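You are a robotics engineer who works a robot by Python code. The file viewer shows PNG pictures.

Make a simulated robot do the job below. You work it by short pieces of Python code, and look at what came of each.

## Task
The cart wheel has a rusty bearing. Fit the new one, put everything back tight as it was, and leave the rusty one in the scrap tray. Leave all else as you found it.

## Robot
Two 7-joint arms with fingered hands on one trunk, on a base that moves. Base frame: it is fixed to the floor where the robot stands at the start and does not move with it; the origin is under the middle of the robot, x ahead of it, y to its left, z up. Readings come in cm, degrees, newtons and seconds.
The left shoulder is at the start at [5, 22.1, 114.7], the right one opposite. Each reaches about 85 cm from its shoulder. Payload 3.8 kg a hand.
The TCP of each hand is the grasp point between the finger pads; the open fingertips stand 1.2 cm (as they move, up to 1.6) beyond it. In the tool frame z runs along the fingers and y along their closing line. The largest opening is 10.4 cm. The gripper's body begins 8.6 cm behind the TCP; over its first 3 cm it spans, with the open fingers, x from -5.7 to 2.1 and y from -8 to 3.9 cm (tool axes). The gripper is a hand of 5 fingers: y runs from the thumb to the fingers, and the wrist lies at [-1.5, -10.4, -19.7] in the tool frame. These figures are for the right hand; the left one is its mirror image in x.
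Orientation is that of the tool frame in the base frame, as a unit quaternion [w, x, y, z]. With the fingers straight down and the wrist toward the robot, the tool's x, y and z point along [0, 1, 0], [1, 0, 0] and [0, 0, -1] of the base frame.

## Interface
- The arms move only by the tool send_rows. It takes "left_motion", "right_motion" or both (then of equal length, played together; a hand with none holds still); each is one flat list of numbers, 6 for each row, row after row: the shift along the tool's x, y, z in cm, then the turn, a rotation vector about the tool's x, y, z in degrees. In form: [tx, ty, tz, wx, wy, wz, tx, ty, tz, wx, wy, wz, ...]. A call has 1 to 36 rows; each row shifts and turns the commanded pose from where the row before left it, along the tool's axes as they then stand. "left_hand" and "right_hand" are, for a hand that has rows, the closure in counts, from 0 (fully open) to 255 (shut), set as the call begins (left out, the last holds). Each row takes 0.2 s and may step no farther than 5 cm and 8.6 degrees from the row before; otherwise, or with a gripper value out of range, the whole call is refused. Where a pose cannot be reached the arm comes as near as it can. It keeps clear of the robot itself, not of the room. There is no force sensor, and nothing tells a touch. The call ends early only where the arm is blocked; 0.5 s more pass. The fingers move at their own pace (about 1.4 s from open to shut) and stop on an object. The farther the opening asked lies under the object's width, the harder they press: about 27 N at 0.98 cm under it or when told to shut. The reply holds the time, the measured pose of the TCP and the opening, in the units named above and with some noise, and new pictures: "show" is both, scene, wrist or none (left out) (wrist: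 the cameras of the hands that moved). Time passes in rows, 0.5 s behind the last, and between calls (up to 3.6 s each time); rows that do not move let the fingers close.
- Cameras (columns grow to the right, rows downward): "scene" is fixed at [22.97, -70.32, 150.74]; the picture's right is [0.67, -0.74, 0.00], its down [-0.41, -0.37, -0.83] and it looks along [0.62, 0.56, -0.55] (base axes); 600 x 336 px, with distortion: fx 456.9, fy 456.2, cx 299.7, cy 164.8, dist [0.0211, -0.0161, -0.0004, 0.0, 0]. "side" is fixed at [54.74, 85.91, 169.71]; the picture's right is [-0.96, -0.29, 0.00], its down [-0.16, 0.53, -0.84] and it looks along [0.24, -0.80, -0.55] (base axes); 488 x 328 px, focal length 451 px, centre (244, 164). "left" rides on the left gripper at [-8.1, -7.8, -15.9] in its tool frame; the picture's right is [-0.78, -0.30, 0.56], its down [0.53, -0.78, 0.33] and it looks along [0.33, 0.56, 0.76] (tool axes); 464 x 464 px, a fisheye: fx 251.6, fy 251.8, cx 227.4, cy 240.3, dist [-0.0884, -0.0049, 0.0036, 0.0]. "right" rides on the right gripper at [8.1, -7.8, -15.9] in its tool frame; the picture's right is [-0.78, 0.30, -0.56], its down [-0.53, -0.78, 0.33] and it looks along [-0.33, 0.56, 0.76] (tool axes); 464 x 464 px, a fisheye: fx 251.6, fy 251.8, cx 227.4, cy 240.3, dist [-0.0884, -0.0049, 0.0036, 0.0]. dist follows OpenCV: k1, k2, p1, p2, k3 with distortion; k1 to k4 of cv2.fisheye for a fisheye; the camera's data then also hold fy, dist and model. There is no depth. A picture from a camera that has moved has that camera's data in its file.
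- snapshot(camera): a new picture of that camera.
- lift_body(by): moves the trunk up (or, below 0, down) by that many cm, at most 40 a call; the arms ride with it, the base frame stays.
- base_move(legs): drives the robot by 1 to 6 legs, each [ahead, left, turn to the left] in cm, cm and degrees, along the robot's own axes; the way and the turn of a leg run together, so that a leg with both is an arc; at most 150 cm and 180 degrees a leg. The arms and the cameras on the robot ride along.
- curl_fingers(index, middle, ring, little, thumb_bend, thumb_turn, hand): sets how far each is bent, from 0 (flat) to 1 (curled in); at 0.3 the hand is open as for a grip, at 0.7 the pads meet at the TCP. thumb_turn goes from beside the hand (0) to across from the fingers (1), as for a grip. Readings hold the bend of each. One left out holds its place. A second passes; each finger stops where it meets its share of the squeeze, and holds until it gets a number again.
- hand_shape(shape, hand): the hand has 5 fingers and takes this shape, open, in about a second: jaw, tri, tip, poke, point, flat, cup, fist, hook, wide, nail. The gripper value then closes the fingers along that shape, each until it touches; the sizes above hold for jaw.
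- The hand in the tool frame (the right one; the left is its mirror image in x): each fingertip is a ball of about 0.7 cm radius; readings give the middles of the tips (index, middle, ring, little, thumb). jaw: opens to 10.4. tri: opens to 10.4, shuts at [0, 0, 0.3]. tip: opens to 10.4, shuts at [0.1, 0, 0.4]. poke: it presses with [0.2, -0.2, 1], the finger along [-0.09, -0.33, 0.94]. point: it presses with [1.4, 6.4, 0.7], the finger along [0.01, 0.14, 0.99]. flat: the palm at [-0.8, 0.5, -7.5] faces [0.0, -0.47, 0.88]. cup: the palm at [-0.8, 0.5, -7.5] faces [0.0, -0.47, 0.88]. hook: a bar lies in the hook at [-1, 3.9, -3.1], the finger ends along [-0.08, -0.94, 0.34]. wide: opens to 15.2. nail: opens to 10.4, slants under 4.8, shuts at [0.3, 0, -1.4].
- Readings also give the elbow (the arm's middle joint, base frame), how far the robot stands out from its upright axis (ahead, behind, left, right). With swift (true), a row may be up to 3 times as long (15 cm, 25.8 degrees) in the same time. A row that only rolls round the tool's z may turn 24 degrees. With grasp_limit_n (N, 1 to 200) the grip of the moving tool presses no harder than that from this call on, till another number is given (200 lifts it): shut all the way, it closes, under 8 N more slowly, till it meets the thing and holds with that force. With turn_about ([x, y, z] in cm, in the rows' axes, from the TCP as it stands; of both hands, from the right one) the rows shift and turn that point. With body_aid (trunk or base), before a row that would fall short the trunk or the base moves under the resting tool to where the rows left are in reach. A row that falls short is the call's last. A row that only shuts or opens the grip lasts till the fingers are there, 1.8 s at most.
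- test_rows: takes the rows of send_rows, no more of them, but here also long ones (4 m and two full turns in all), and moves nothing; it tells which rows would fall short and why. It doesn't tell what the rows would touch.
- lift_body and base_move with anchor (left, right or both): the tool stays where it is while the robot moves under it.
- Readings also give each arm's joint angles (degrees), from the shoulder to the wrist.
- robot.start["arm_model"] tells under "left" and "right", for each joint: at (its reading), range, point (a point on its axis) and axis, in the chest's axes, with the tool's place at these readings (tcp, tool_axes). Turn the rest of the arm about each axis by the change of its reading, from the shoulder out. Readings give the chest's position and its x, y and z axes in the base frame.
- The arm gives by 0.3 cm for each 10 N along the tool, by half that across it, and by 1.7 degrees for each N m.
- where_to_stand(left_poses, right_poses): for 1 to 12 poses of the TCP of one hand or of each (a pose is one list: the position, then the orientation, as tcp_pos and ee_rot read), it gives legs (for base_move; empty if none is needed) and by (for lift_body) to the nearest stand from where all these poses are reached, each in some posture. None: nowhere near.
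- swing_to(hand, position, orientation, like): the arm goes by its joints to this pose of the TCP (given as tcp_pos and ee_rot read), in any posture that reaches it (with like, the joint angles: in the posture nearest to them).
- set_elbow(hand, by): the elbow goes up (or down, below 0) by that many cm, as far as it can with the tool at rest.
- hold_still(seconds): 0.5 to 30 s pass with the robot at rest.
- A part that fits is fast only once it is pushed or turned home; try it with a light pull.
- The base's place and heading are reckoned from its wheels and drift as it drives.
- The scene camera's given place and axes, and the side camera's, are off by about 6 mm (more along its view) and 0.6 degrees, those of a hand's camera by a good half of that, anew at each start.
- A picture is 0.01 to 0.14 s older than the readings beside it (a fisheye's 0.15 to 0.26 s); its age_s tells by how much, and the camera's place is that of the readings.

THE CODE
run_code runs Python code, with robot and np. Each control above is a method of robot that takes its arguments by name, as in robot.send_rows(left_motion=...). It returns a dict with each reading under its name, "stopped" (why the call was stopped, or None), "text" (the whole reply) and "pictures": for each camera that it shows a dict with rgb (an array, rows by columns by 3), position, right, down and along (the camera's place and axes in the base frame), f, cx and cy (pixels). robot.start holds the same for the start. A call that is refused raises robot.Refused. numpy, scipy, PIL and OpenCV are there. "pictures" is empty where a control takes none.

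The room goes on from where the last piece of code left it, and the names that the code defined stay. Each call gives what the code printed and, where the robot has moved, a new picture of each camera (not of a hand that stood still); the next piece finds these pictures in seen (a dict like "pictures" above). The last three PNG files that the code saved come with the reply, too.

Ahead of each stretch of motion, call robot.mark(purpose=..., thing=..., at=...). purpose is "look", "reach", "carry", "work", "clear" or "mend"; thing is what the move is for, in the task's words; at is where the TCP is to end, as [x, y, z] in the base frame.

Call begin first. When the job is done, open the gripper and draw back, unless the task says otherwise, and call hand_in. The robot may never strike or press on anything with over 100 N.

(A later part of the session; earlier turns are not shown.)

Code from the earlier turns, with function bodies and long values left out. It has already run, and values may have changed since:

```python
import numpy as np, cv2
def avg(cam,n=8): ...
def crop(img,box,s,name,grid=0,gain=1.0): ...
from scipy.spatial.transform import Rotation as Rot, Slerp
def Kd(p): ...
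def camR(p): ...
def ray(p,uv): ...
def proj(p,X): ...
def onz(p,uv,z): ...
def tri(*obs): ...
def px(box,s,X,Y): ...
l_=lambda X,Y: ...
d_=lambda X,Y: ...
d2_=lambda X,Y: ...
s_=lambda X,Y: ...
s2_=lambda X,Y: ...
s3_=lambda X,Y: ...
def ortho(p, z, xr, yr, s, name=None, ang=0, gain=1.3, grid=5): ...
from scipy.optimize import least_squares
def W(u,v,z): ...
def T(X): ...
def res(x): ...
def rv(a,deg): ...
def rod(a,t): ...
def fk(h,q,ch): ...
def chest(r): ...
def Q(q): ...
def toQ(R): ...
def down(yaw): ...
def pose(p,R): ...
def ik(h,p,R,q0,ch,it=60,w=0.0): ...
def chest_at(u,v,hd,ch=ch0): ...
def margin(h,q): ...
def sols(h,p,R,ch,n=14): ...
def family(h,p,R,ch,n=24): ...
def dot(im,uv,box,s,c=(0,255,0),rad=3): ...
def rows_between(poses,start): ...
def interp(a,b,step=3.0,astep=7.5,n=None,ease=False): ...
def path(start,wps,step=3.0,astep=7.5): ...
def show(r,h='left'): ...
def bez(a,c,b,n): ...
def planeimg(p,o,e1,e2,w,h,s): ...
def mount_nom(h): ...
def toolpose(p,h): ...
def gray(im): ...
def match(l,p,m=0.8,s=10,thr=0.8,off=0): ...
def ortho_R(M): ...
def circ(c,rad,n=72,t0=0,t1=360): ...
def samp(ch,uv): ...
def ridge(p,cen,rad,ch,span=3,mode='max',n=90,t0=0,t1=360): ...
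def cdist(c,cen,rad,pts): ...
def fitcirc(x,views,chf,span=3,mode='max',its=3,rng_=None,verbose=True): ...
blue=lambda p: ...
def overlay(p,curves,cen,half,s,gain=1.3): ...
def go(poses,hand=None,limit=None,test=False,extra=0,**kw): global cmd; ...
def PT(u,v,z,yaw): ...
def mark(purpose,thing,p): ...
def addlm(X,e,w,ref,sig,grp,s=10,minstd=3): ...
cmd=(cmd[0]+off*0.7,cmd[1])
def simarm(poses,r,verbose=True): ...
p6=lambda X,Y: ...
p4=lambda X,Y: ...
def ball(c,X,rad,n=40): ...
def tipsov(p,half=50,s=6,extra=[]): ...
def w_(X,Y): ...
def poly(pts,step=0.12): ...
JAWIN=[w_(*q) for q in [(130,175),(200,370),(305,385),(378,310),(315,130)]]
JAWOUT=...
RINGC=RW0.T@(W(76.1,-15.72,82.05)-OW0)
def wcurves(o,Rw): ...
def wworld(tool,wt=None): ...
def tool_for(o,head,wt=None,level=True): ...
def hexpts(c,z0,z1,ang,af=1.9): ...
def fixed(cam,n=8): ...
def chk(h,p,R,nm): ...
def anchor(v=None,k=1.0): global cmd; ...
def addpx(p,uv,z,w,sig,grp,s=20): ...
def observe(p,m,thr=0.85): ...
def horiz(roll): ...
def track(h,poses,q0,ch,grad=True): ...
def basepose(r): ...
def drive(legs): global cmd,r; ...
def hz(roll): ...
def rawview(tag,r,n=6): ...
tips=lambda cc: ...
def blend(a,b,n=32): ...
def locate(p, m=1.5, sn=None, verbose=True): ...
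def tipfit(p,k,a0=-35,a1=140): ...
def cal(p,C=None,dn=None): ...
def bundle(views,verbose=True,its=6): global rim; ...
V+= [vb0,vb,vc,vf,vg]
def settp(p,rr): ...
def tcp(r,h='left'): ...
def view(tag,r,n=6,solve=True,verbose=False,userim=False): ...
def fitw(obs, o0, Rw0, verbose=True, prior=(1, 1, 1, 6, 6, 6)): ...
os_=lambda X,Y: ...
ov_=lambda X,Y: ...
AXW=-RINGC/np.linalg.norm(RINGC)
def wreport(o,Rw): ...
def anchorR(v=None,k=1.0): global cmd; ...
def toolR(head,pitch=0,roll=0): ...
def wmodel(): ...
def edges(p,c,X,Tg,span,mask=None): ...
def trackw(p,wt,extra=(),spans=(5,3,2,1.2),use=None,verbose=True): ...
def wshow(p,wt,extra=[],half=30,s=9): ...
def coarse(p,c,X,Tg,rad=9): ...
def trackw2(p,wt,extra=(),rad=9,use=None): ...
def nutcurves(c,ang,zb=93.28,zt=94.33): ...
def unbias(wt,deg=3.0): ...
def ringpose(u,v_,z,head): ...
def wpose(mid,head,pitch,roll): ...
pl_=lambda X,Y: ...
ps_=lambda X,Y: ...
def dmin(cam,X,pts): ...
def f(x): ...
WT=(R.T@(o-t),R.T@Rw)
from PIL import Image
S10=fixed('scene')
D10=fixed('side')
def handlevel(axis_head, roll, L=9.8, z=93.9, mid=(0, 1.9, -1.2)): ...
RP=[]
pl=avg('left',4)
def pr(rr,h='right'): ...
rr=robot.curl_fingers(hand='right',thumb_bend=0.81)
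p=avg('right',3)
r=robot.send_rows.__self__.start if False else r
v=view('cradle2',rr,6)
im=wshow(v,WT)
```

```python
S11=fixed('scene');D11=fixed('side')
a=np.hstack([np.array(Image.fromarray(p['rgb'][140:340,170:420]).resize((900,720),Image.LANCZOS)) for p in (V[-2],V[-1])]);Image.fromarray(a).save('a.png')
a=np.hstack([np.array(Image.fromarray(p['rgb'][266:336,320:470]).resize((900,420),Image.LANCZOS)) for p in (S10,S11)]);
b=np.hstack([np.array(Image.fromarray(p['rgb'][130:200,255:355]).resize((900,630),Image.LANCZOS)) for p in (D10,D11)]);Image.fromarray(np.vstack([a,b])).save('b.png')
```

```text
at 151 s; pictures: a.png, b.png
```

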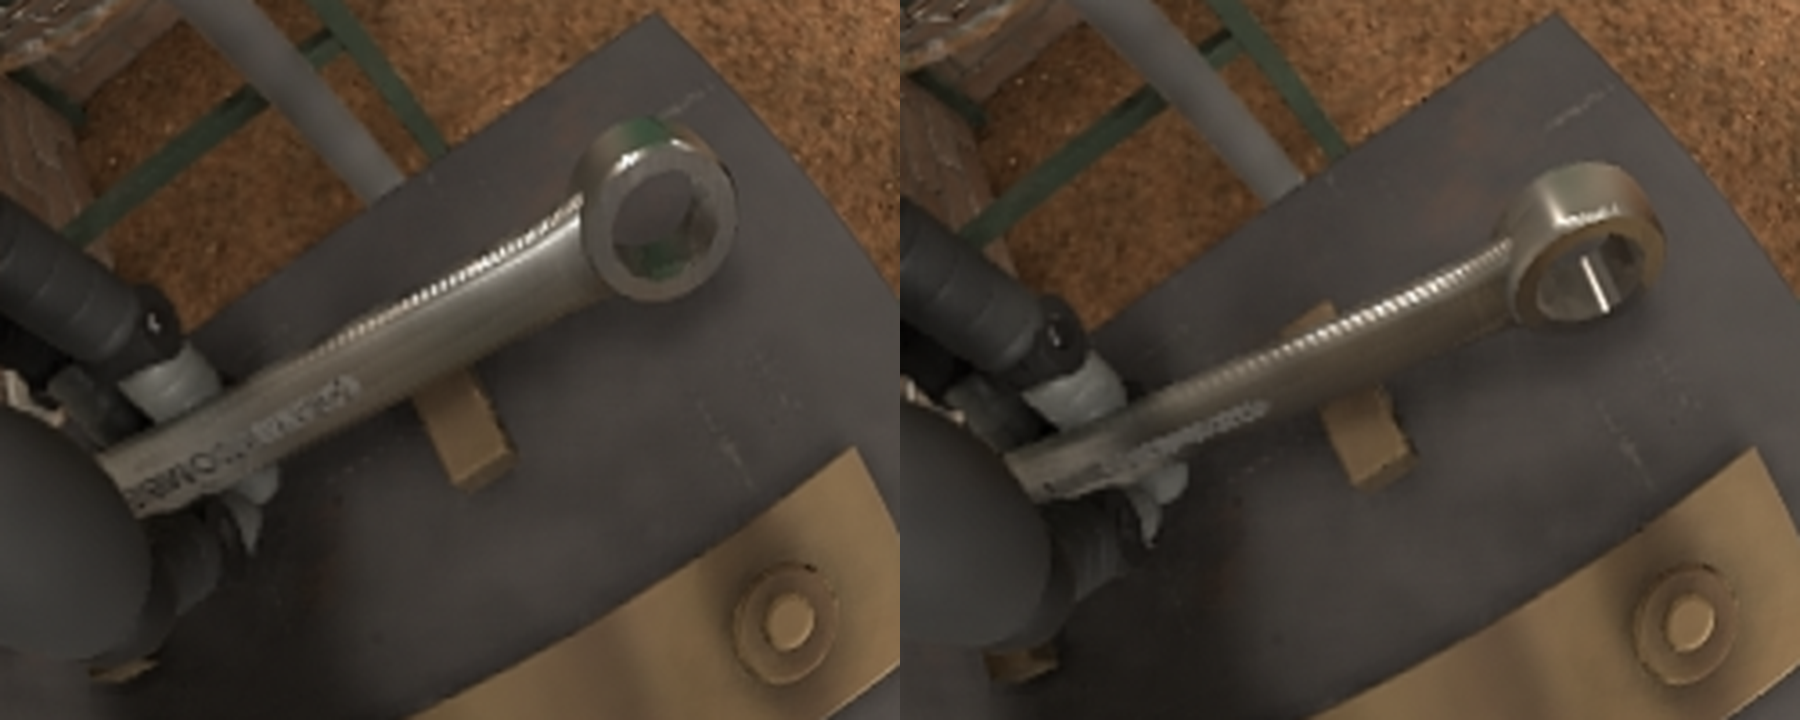

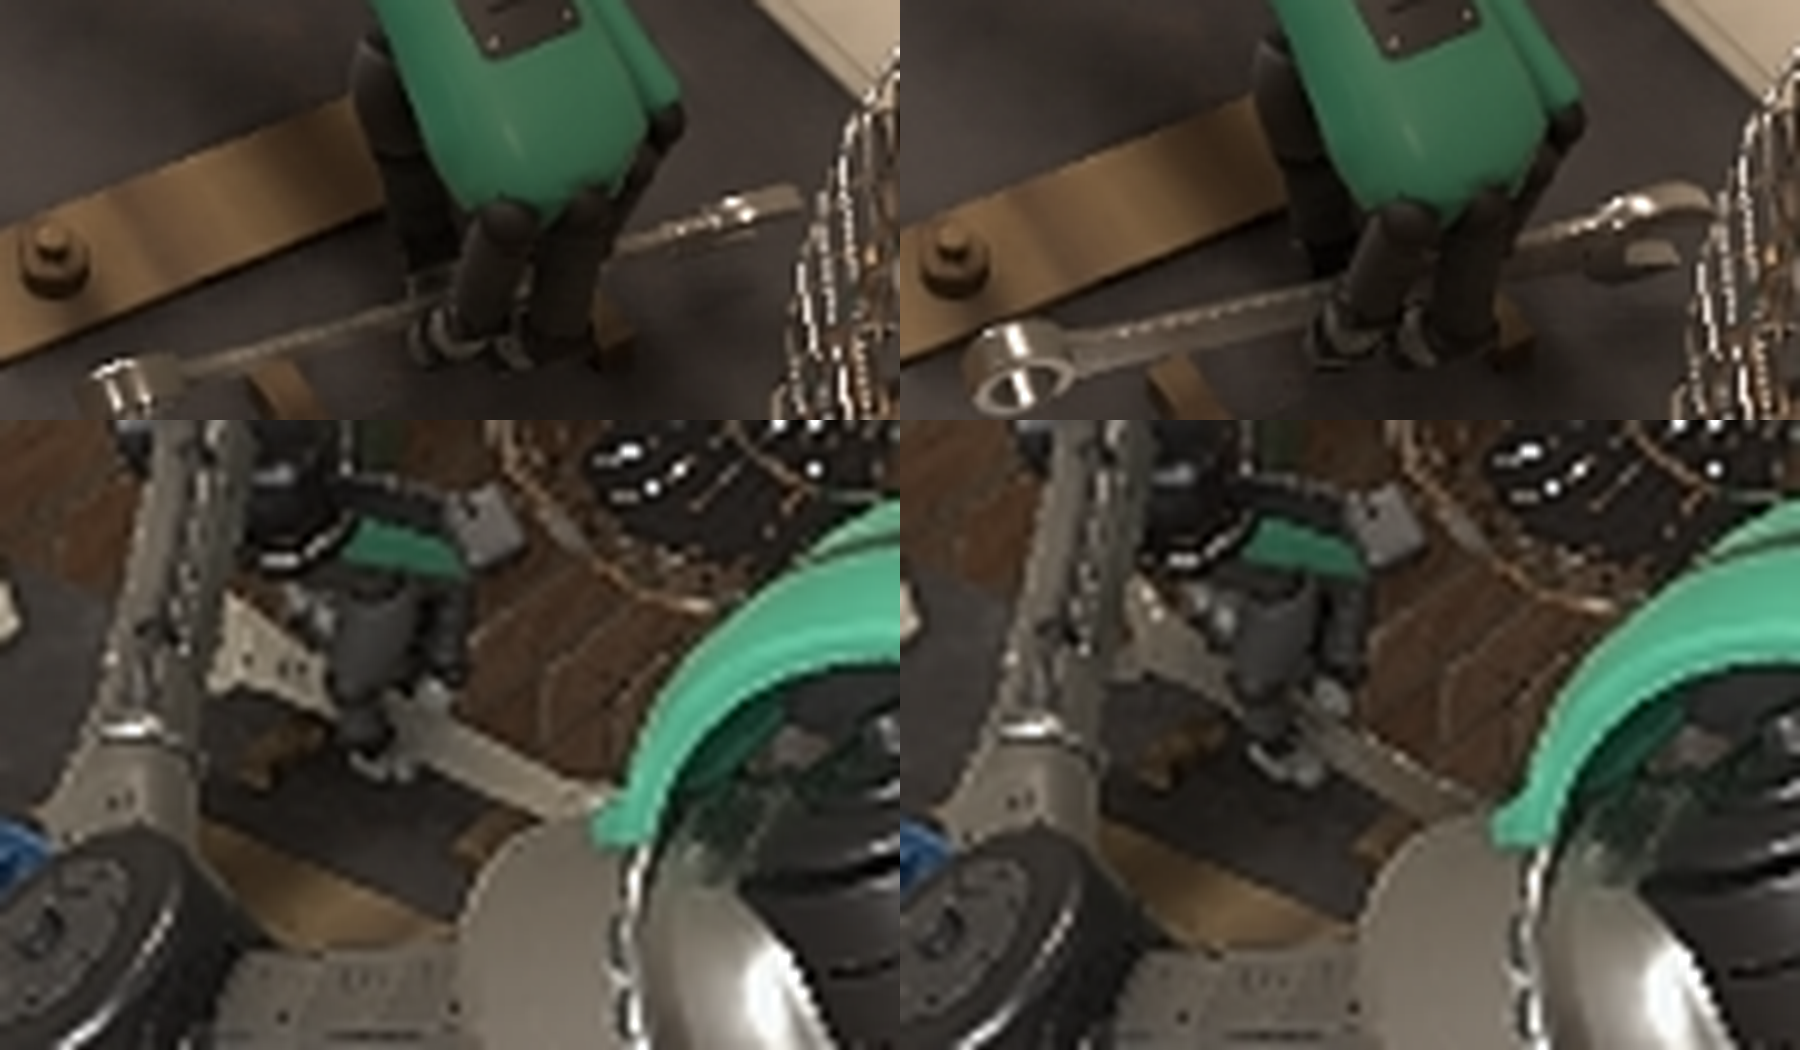

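```python
cl=cal(V[-1]);cs=cal(S11);cd=cal(D11)
def wfull(o,Rw):
    t=np.linspace(0,2*np.pi,60);out=[]
    for dz in(0,-0.8):out+=[o+(poly(np.vstack([JAWIN[::-1],JAWOUT,JAWIN[-1:]]))+[0,0,dz])@Rw.T]
    for dz in(0.15,-0.95):out+=[o+np.vstack([RINGC+[0,0,dz]+rr*np.c_[np.cos(t),np.sin(t),0*t] for rr in(1.05,1.53)])@Rw.T]
    s=np.cross([0,0,1],AXW);out+=[o+np.array([RINGC+l*AXW+k*0.92*s+[0,0,-0.4] for l in np.arange(2,17,.4) for k in(-1,1)])@Rw.T]
    return out
def resw(x):
    o,Rw=wpose(W(*x[:3]),*x[3:])
    e=[proj(cl,o+Rw@(RINGC+[0,0,.15]))[0]-[361.7,214.4],proj(cs,o+Rw@(RINGC+[0,0,-.95]))[0]-[320+(1025-900)/6-.5,266+390/6-.5],proj(cs,o+Rw@np.array([1.45,-1.0,-.8]))[0]-[320+(1712-900)/6-.5,266+215/6-.5],proj(cs,o+Rw@np.array([1.57,1.0,-.8]))[0]-[320+(1678-900)/6-.5,266+262/6-.5],[(x[0]-86.22)*3,(x[1]+14.6)*2]]
    return np.concatenate(e)
s=least_squares(resw,[86.2,-14.6,83.8,0,0,-90]);print(s.x.round(2),s.fun.round(1))
o,Rw=wpose(W(*s.x[:3]),*s.x[3:]);wreport(o,Rw)
Image.fromarray(np.hstack([overlay(V[-1],wfull(o,Rw),o+Rw@(RINGC+3*AXW),60,5),overlay(S11,wfull(o,Rw),o+Rw@RINGC,30,10),overlay(S11,wfull(o,Rw),o,30,10)])).save('a.png')
```

```text
[ 86.08 -14.9   83.95 -10.71  -0.46 -85.35] [-0.1  0.1 -0.1 -0.1 -0.8  0.4  0.6 -0.4 -0.4 -0.6]
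seat [ 95.81 -16.34  83.9 ] ring [ 76.04 -12.6   84.07] heading -10.7 pitch -0.5 roll(left up) -85.3 slot -9.6
at 151 s; pictures: a.png
```

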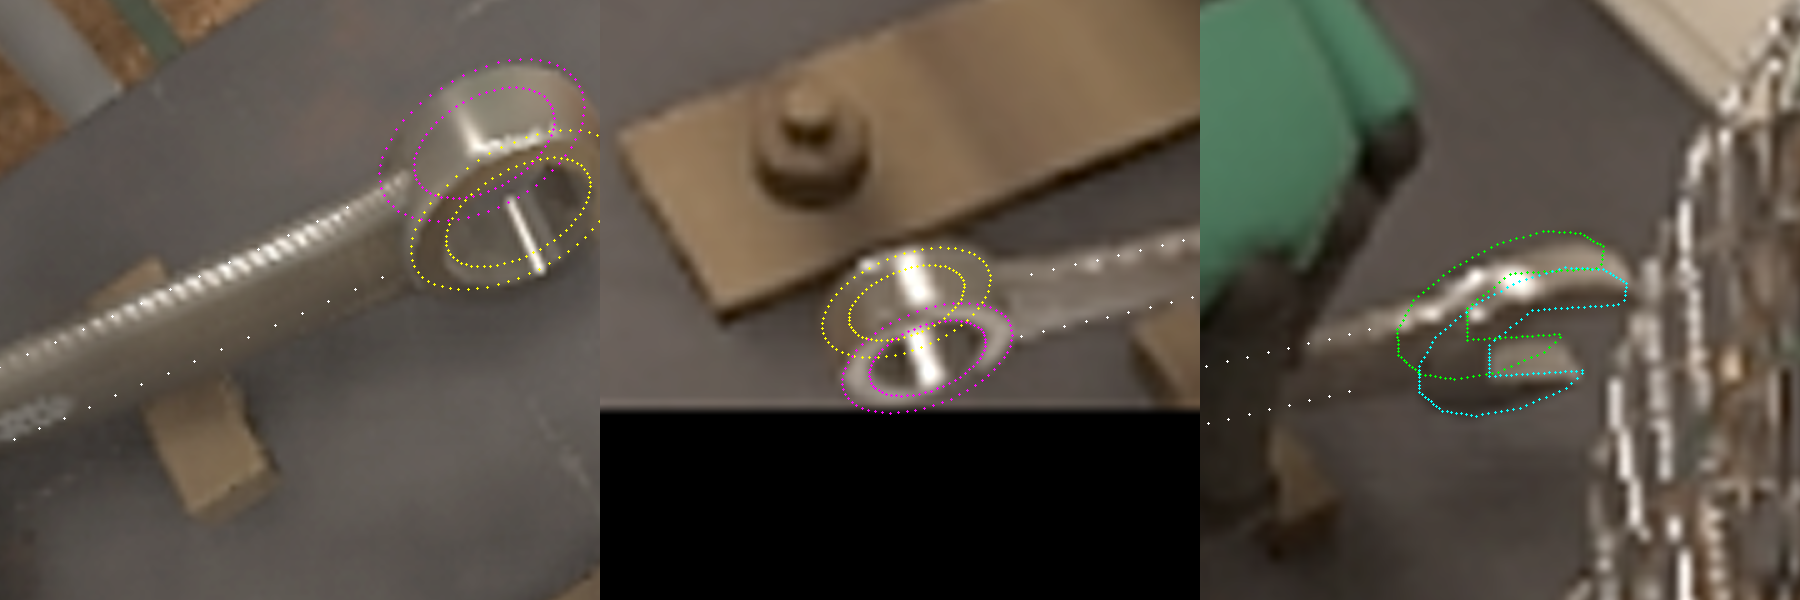

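```python
WT=(cl['tool'][1].T@(o-cl['tool'][0]),cl['tool'][1].T@Rw)
anchorR(V[-1],0.5)
base0=cmd
def about(pose,pt,rv):
    R2=pose[1]@Rot.from_rotvec(np.radians(rv)).as_matrix();return pose[0]+pose[1]@np.array(pt)-R2@np.array(pt),R2
ps=[about(base0,(0,.8,.35),(a,0,0)) for a in (5,11,17,22,25)]
for p_,R_ in ps[-1:]:print(T(p_).round(2),'wrist',T(p_+R_@[1.5,-10.4,-19.7]).round(1),'knuckle',T(p_+R_@[0,4.1,-8]).round(1))
r=rr;simarm(ps,r);go(ps,test=True)
mark('mend','wrench',ps[-1][0])
r=go(ps)
r=go([],hand=222,extra=2)
v=view('lean',r,4)
S12=fixed('scene',4)
a=np.array(Image.fromarray(v['rgb'][140:340,170:420]).resize((900,720),Image.LANCZOS));b=np.array(Image.fromarray(S12['rgb'][216:336,320:470]).resize((900,720),Image.LANCZOS))
Image.fromarray(np.hstack([a,b])).save('a.png')
```

```text
[ 86.51 -14.74  82.78] wrist [ 88.  -13.6 105. ] knuckle [ 86.4 -21.8  88.3]
min forearm-axis clearance (np.float64(9.8), 0, array([ 71.,  22., 100.]), array([ 66.,  -0., -68.,  72.,  67., -70., -29.])) end q [ 75. -15. -74.  54.  65. -82. -26.] elbow [ 72.  15. 105.] err 0.00
5 rows: every row is in reach
t 152.8 stopped None | tcp(uvz) [ 86.54 -14.8   82.68] yaw -90.7 z [ 0.008  0.423 -0.906] | w 0.0 | q [81.0, -15.3, -83.2, 51.9, 74.9, -77.6, -24.7] elbow [ 72.  15. 107.]
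   read-cmd [ 0.04 -0.07 -0.1 ] [0.07 0.03 0.09] tips [[-0.92, 0.44, 0.41], [0.96, 0.41, 0.28], [2.52, -0.38, -6.55], [3.69, -0.67, -7.08], [-0.04, -0.18, 0.1]]
t 154.5 stopped None | tcp(uvz) [ 86.55 -14.83  82.71] yaw -90.7 z [ 0.008  0.422 -0.907] | w 1.52 | q [80.9, -15.3, -83.1, 52.0, 74.8, -77.5, -24.7] elbow [ 72.  15. 107.]
   read-cmd [ 0.05 -0.09 -0.07] [-0.04  0.05  0.09] tips [[-0.81, 1.31, 0.38], [0.83, 1.81, 0.4], [2.52, -0.55, -5.58], [3.63, -0.77, -6.34], [-0.03, -1.44, 0.27]]
view 43 lean n 8 tool [ 86.48 -14.84  82.72] tool-cmd [-0.03 -0.11 -0.05] [-0.05  0.06  0.09] dn [ 0.04 -0.01  0.04 -0.02  0.02 -0.06]
at 154 s; pictures: scene, left, side, a.png
```

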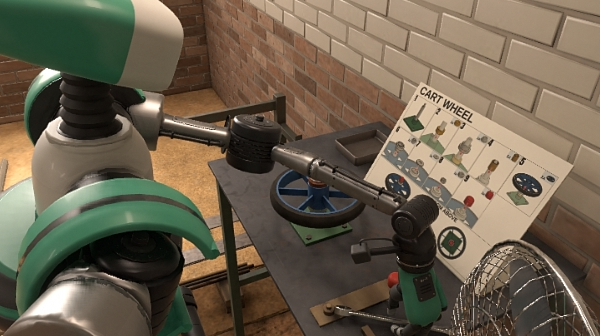

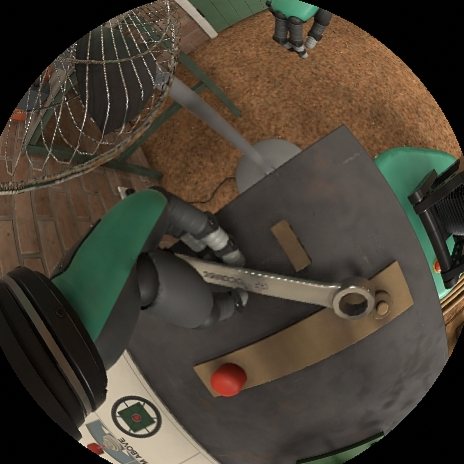

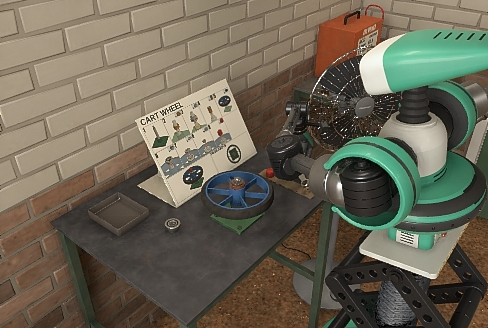

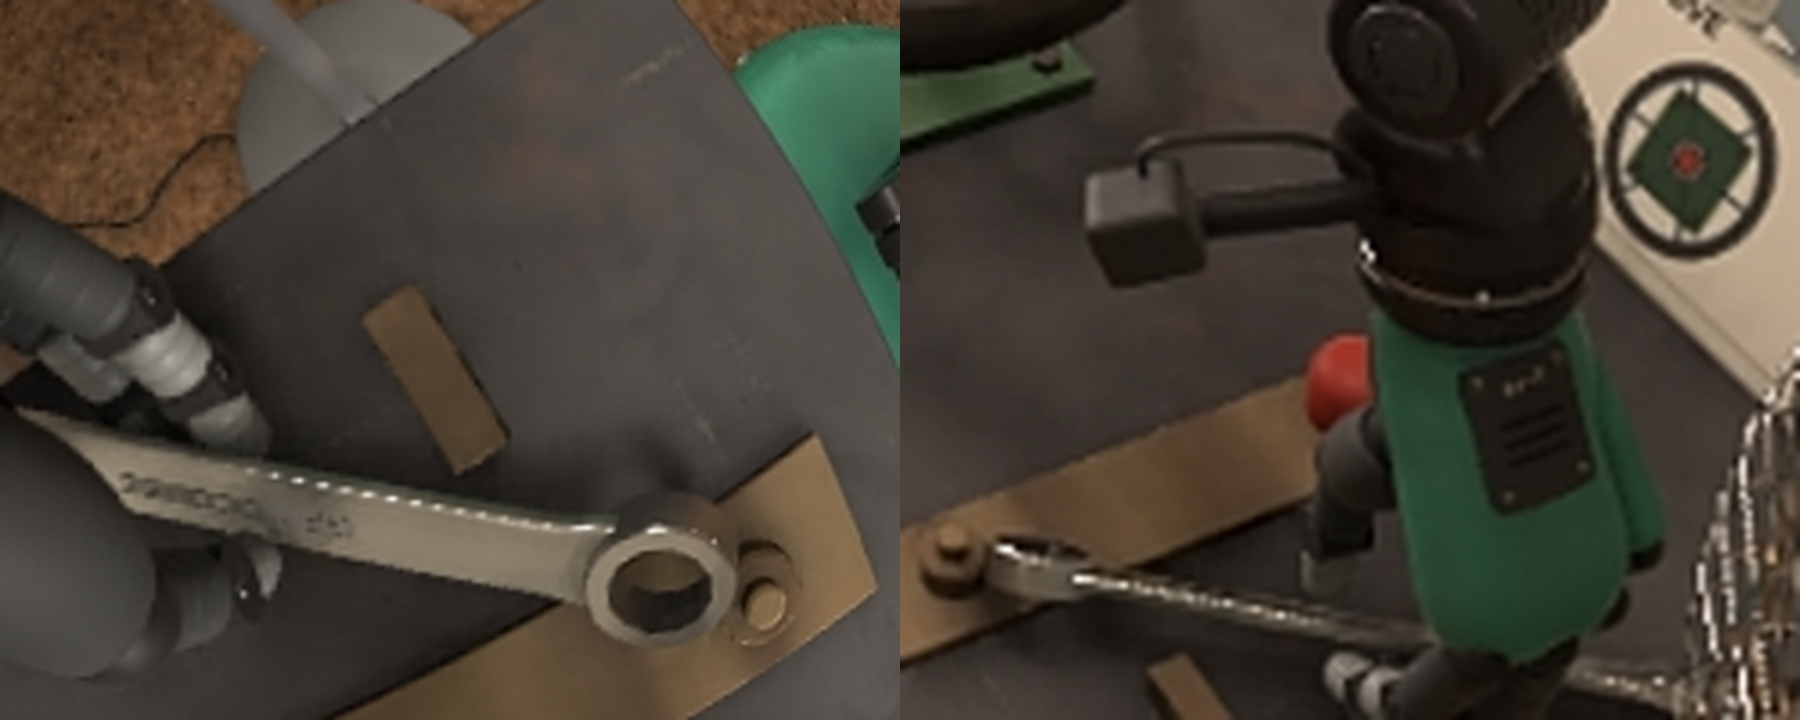

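```python
D12=fixed('side',6);cl=cal(V[-1]);cs=cal(S12);cd=cal(D12)
def resw(x):
    o,Rw=wpose(W(*x[:3]),*x[3:])
    e=[proj(cl,o+Rw@(RINGC+[0,0,.15]))[0]-[170+658/3.6-.5,140+590/3.6-.5],proj(cs,o+Rw@(RINGC+[0,0,-.4]))[0]-[320+(1037-900)/6-.5,216+565/6-.5]]
    # shank line in both pictures
    for c,uv in [(cs,[320+(1400-900)/6-.5,216+632/6-.5]),(cs,[320+(1650-900)/6-.5,216+692/6-.5]),(cl,[170+150/3.6-.5,140+487/3.6-.5])]:
        a=proj(c,[o+Rw@(RINGC+l*AXW+[0,0,-.4]) for l in np.linspace(0,22,200)]);d=np.linalg.norm(a-uv,axis=1);i=min(d.argmin(),198);t=a[i+1]-a[i];t/=np.linalg.norm(t);e.append([np.cross(np.r_[t,0],np.r_[a[i]-uv,0])[2]])
    e.append([(x[5]+55)/10])
    return np.concatenate(e)
s=least_squares(resw,[86.2,-14.6,83.8,-30,0,-60]);print(s.x.round(2),s.fun.round(1))
o,Rw=wpose(W(*s.x[:3]),*s.x[3:]);wreport(o,Rw);t,R=cl['tool'];print('mid in tool',(R.T@(W(*s.x[:3])-t)).round(2),'axis',(R.T@Rw@AXW).round(2),'n',(R.T@Rw[:,2]).round(2))
Image.fromarray(np.hstack([overlay(V[-1],wfull(o,Rw),o+Rw@(RINGC+5*AXW),100,4),overlay(S12,wfull(o,Rw),o+Rw@(RINGC+10*AXW),80,5)])).save('a.png')
Image.fromarray(np.hstack([overlay(D12,[],o+Rw@(RINGC+10*AXW),40,10),overlay(D12,wfull(o,Rw),o+Rw@(RINGC+10*AXW),40,10)])).save('b.png')
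pR=avg('right',4);Image.fromarray(pR['rgb'][0:100,80:330]).resize((1750,700),Image.LANCZOS).save('c.png')
```

```text
[ 87.11 -15.46  82.37 -38.64  -1.94 -55.09] [ 0.2  0.1  0.4 -0.2  0.9 -0.5  0.  -0. ]
seat [ 94.99 -21.33  82.26] ring [79.28 -8.78 82.95] heading -38.6 pitch -2.0 roll(left up) -55.0 slot -30.6
mid in tool [0.64 0.7  0.07] axis [ 0.79  0.57 -0.22] n [ 0.52 -0.82 -0.25]
at 154 s; pictures: a.png, b.png, c.png
```

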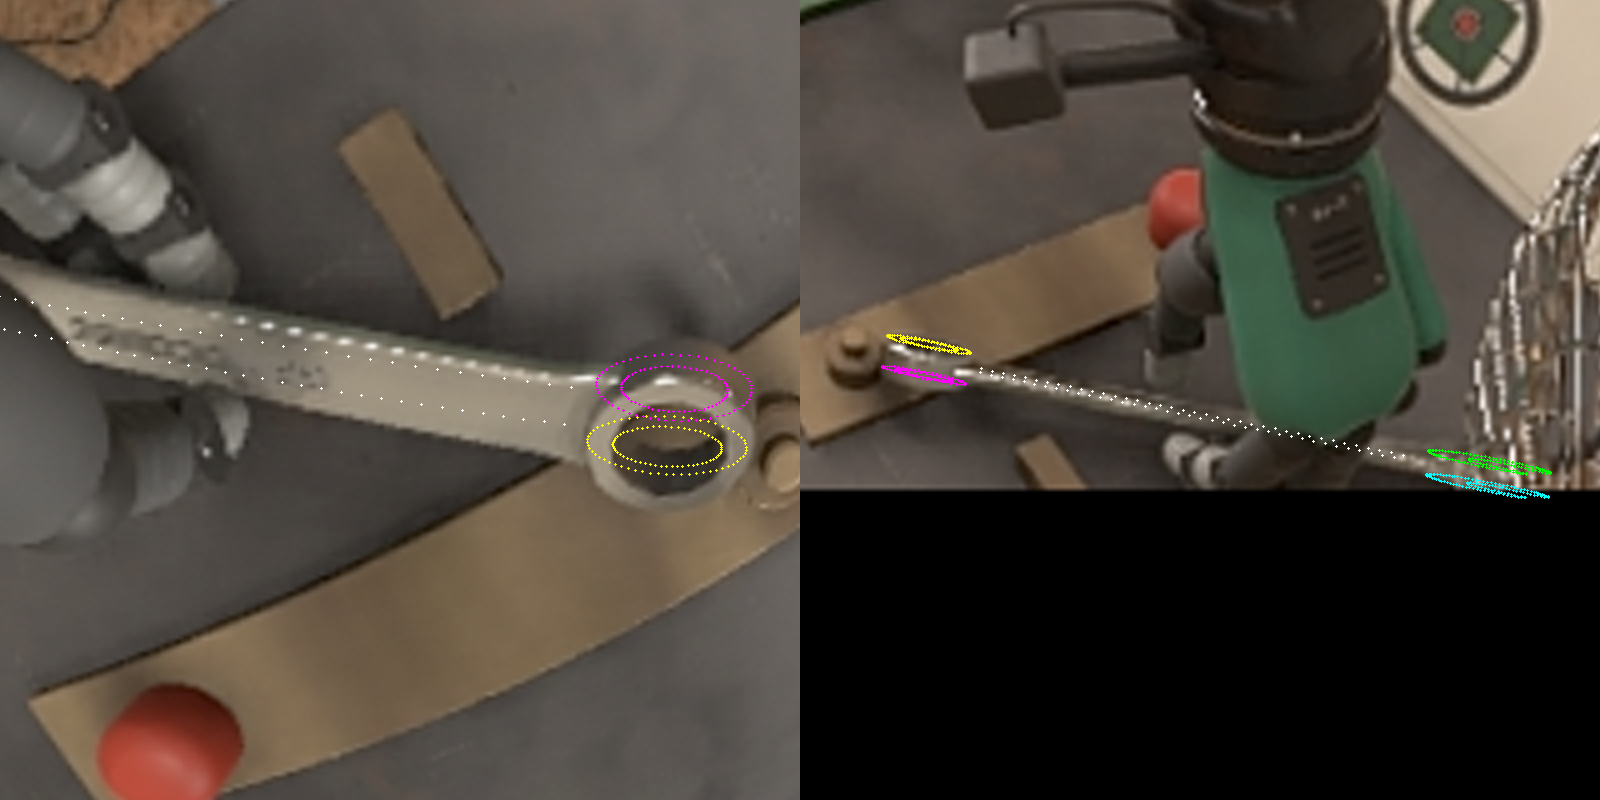

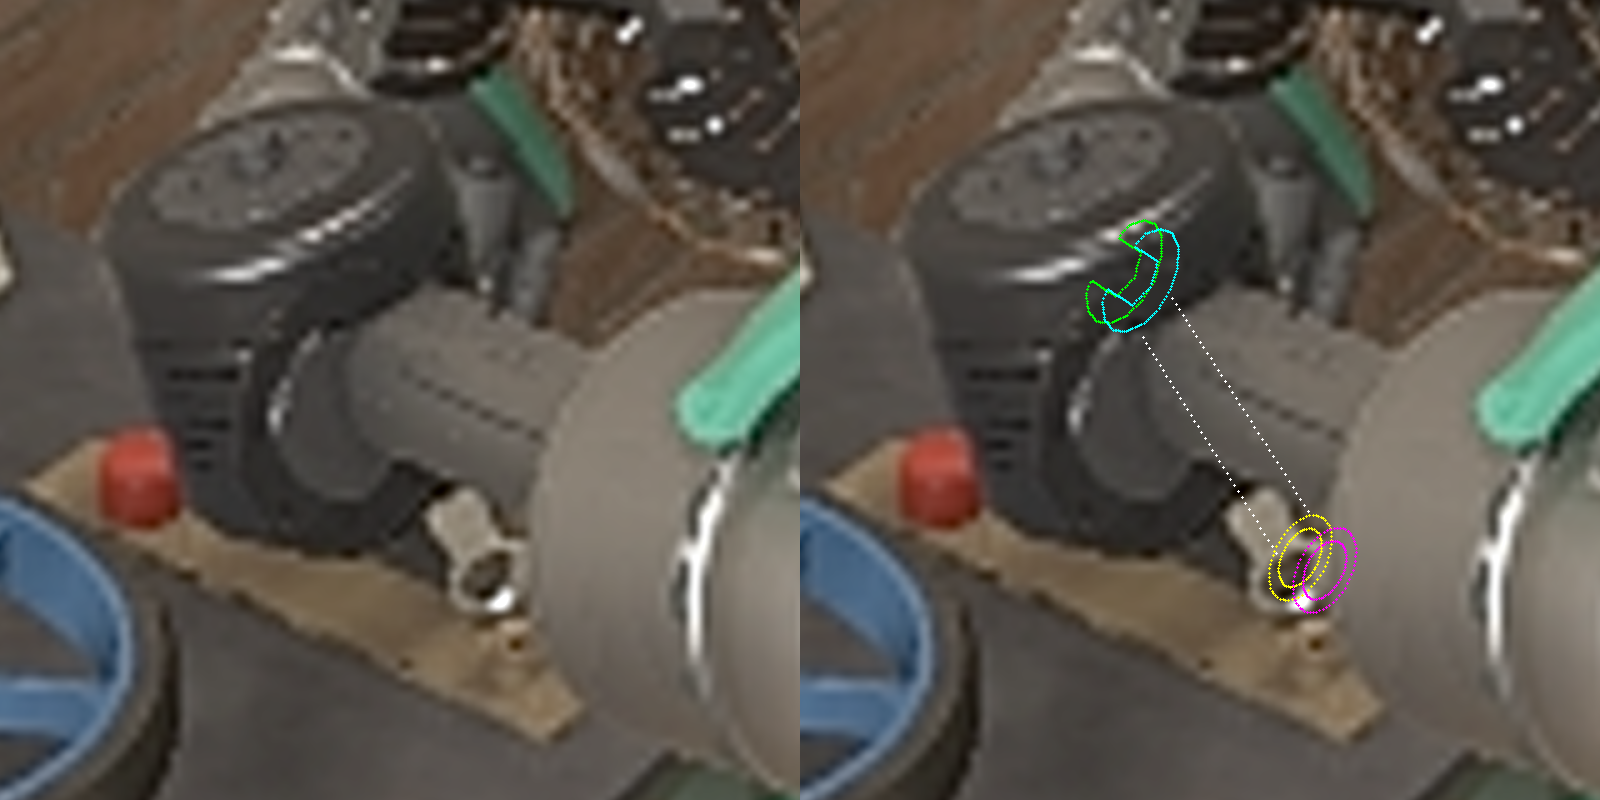

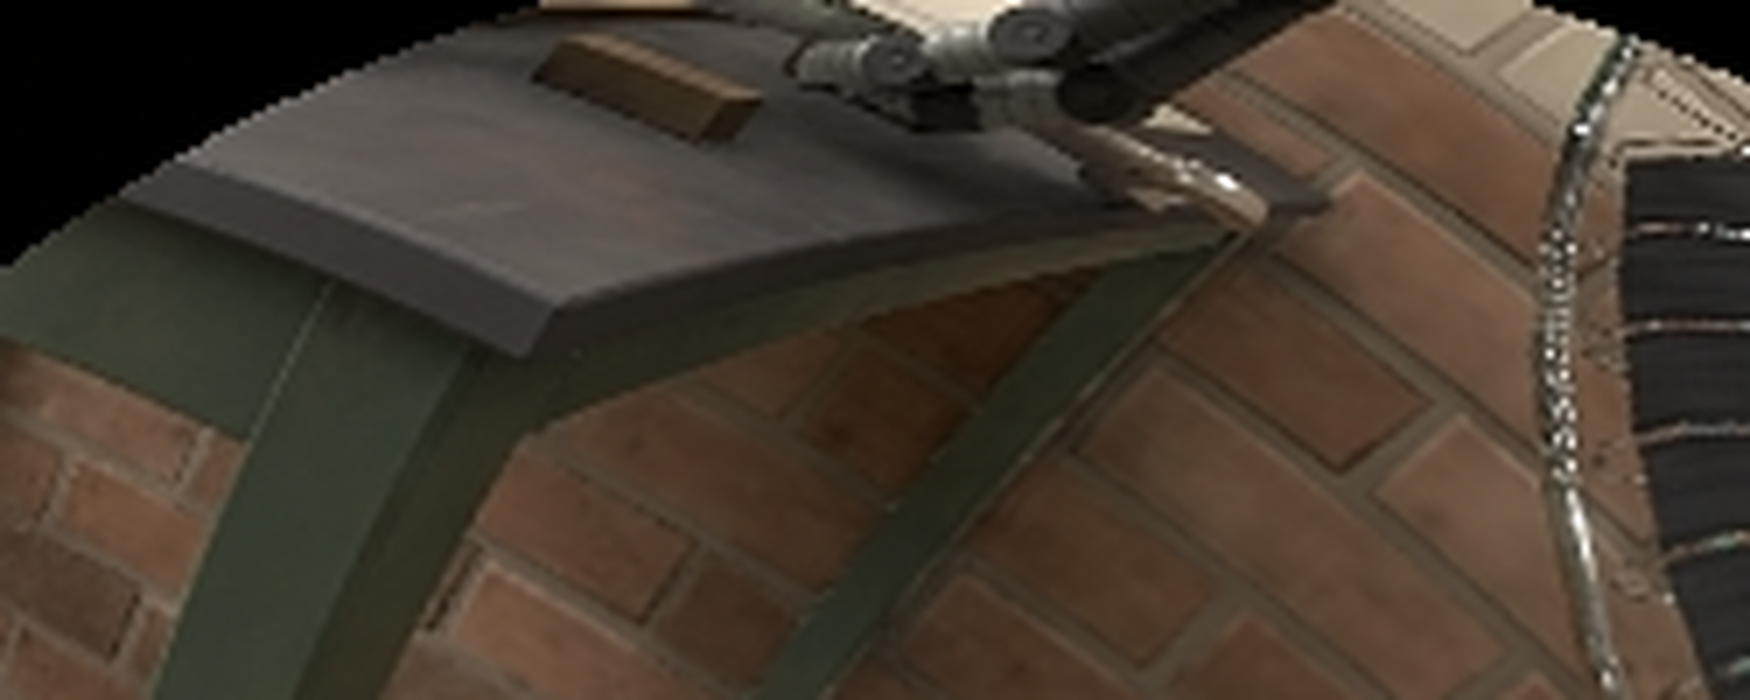

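```python
u_=proj(cd,o+Rw@(RINGC+10*AXW))[0];bx=np.array([int(u_[0]-40),int(u_[1]-40)]);ring_d=bx+np.array([484,573])/10-.5
pR['kind']='right';pR['pre']=3;settp(pR,r);cr=cal(pR)
print(proj(cr,[W(71.35,-20,80.2),W(80.5,-16.7,81.2),W(80.5,-12.5,81.2)]),[80+553/7-.5,313/7-.5],[80+728/7-.5,102/7-.5])
ell=np.array([[587,583],[735,590],[660,533],[660,647],[606,548],[716,552],[610,625],[712,630]])/3.6-.5+[170,140]
def resw(x):
    o,Rw=wpose(W(*x[:3]),*x[3:])
    e=[proj(cl,o+Rw@(RINGC+[0,0,.15]))[0]-[170+660/3.6-.5,140+590/3.6-.5],proj(cs,o+Rw@(RINGC+[0,0,-.4]))[0]-[320+(1037-900)/6-.5,216+565/6-.5],proj(cd,o+Rw@(RINGC+[0,0,.15]))[0]-ring_d]
    for c,uv in [(cs,[320+(1400-900)/6-.5,216+632/6-.5]),(cs,[320+(1650-900)/6-.5,216+692/6-.5]),(cl,[170+150/3.6-.5,140+487/3.6-.5]),(cr,[80+1060/7-.5,133/7-.5]),(cr,[80+735/7-.5,12/7-.5])]:
        a=proj(c,[o+Rw@(RINGC+l*AXW+[0,0,-.4]) for l in np.linspace(0,22,200)]);d=np.linalg.norm(a-uv,axis=1);i=min(d.argmin(),198);t=a[i+1]-a[i];t/=np.linalg.norm(t);e.append([np.cross(np.r_[t,0],np.r_[a[i]-uv,0])[2]])
    tt=np.linspace(0,2*np.pi,200);a=proj(cl,o+(RINGC+[0,0,.15]+1.5*np.c_[np.cos(tt),np.sin(tt),0*tt])@Rw.T);e.append([0.7*np.linalg.norm(a-q,axis=1).min() for q in ell])
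    return np.concatenate(e)
s=least_squares(resw,[86.8,-15.2,83,-36,-8,-35],diff_step=1e-3);print(s.x.round(2),s.fun.round(1))
o,Rw=wpose(W(*s.x[:3]),*s.x[3:]);wreport(o,Rw);t,R=cl['tool'];print('mid in tool',(R.T@(W(*s.x[:3])-t)).round(2),'axis',(R.T@Rw@AXW).round(2),'n',(R.T@Rw[:,2]).round(2))
Image.fromarray(np.hstack([overlay(V[-1],wfull(o,Rw),o+Rw@(RINGC+5*AXW),100,4),overlay(S12,wfull(o,Rw),o+Rw@(RINGC+10*AXW),80,5)])).save('a.png')
Image.fromarray(np.hstack([overlay(pR,wfull(o,Rw),o+Rw@(RINGC+16*AXW),40,10),overlay(D12,wfull(o,Rw),o+Rw@(RINGC+10*AXW),40,10)])).save('b.png')
print('jaw low',[T(o+Rw@(p_+[0,0,-.8])).round(1) for p_ in JAWOUT[::2]])
```

```text
[[156.75327416  38.72079607]
 [183.09924469  13.7064663 ]
 [156.94724849   4.17183504]] [158.5, 44.214285714285715] [183.5, 14.071428571428571]
[ 87.14 -15.27  82.02 -39.31  -2.09 -25.25] [ 0.3  0.4  0.1 -0.3  1.5 -1.   1.5  0.6 -0.7 -0.8  0.3  0.9  1.   0.4
  0.5  1.2  0.4  0.9  1.1]
seat [ 94.85 -21.36  82.03] ring [79.29 -8.64 82.76] heading -39.3 pitch -2.1 roll(left up) -25.2 slot -26.7
mid in tool [0.66 0.68 0.46] axis [ 0.78  0.58 -0.23] n [ 0.29 -0.66 -0.69]
jaw low [array([ 96.4, -21.5,  80.7]), array([ 95.9, -20.3,  80.4]), array([ 94.3, -19.5,  80.7]), array([ 92.8, -20.2,  81.4]), array([ 92.5, -21.8,  82.1]), array([ 93.5, -23.2,  82.2]), array([ 95.1, -23.5,  81.8])]
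at 154 s; pictures: a.png, b.png
```

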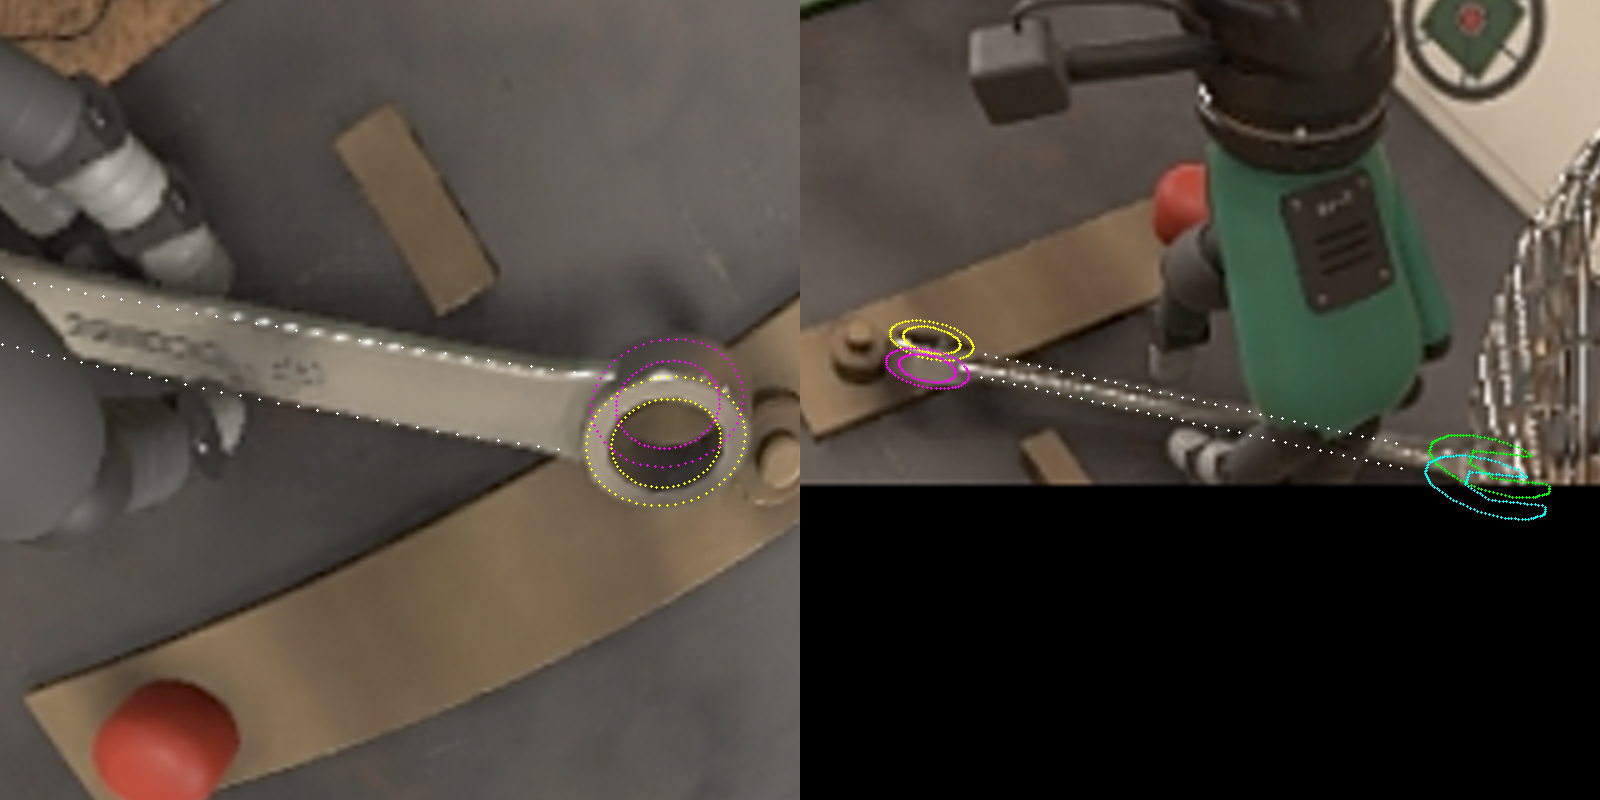

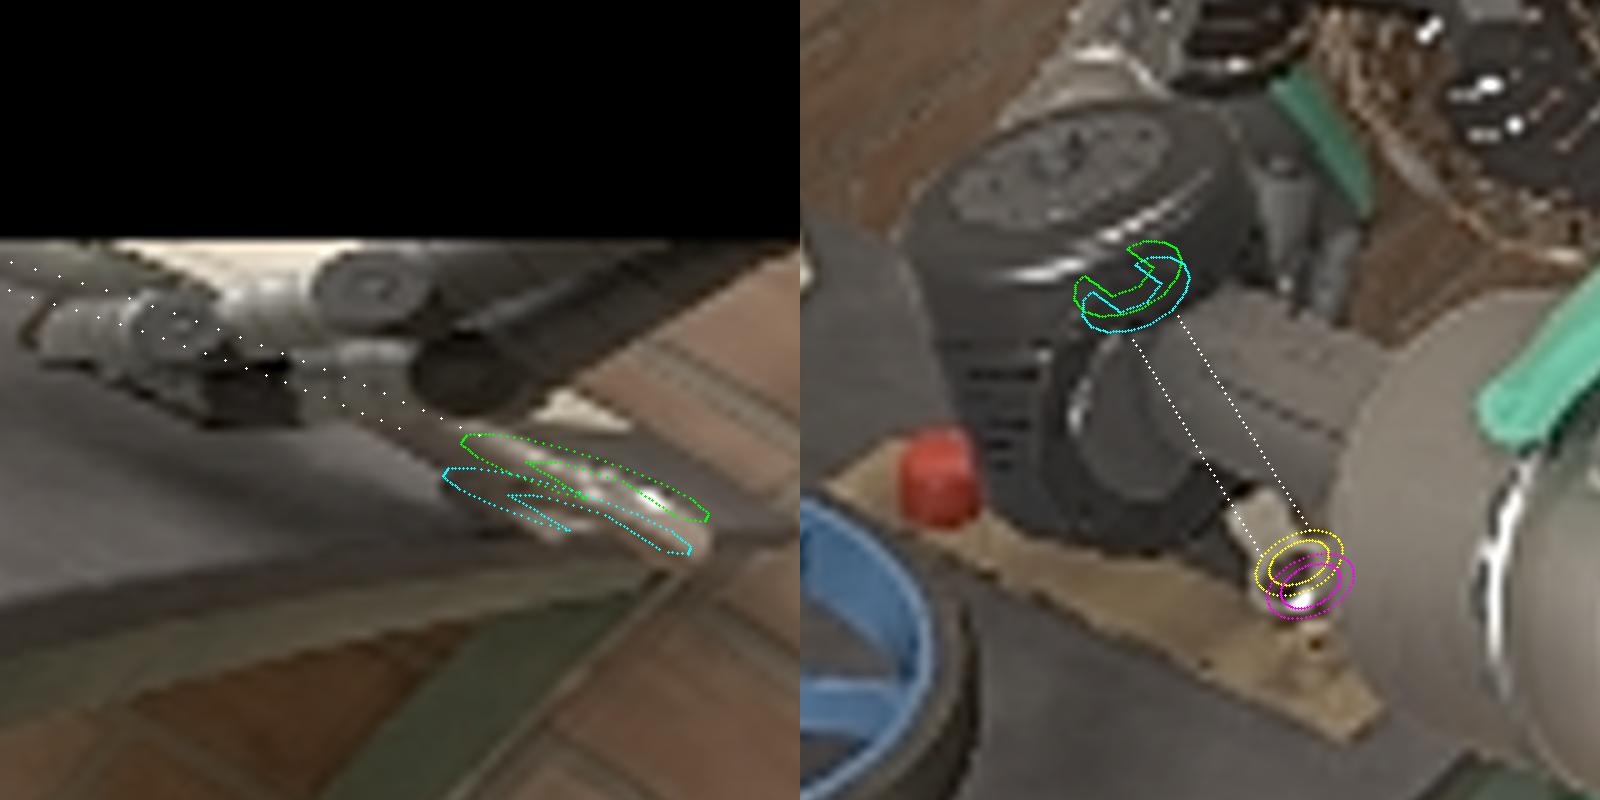

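```python
v=view('lean2',r,6);S12=fixed('scene',6);D12=fixed('side',6);pR=avg('right',6);pR['kind']='right';pR['pre']=3;settp(pR,r)
cl=cal(v);cs=cal(S12);cd=cal(D12);cr=cal(pR)
a=crop(v['rgb'],(170,200,400,350),6,None,10,1.3);Image.fromarray(a).save('a.png')
b=crop(S12['rgb'],(325,290,475,336),12,None,10,1.5);Image.fromarray(b).save('b.png')
c1=crop(pR['rgb'],(150,0,280,50),10,None,10,1.5);c2=crop(D12['rgb'],(285,160,335,210),10,None,10,1.3);Image.fromarray(np.hstack([c1,c2])).save('c.png')
```

```text
view 44 lean2 n 8 tool [ 86.48 -14.84  82.72] tool-cmd [-0.03 -0.11 -0.06] [-0.04  0.06  0.09] dn [ 0.03 -0.01  0.04 -0.01  0.03 -0.05]
at 154 s; pictures: a.png, b.png, c.png
```

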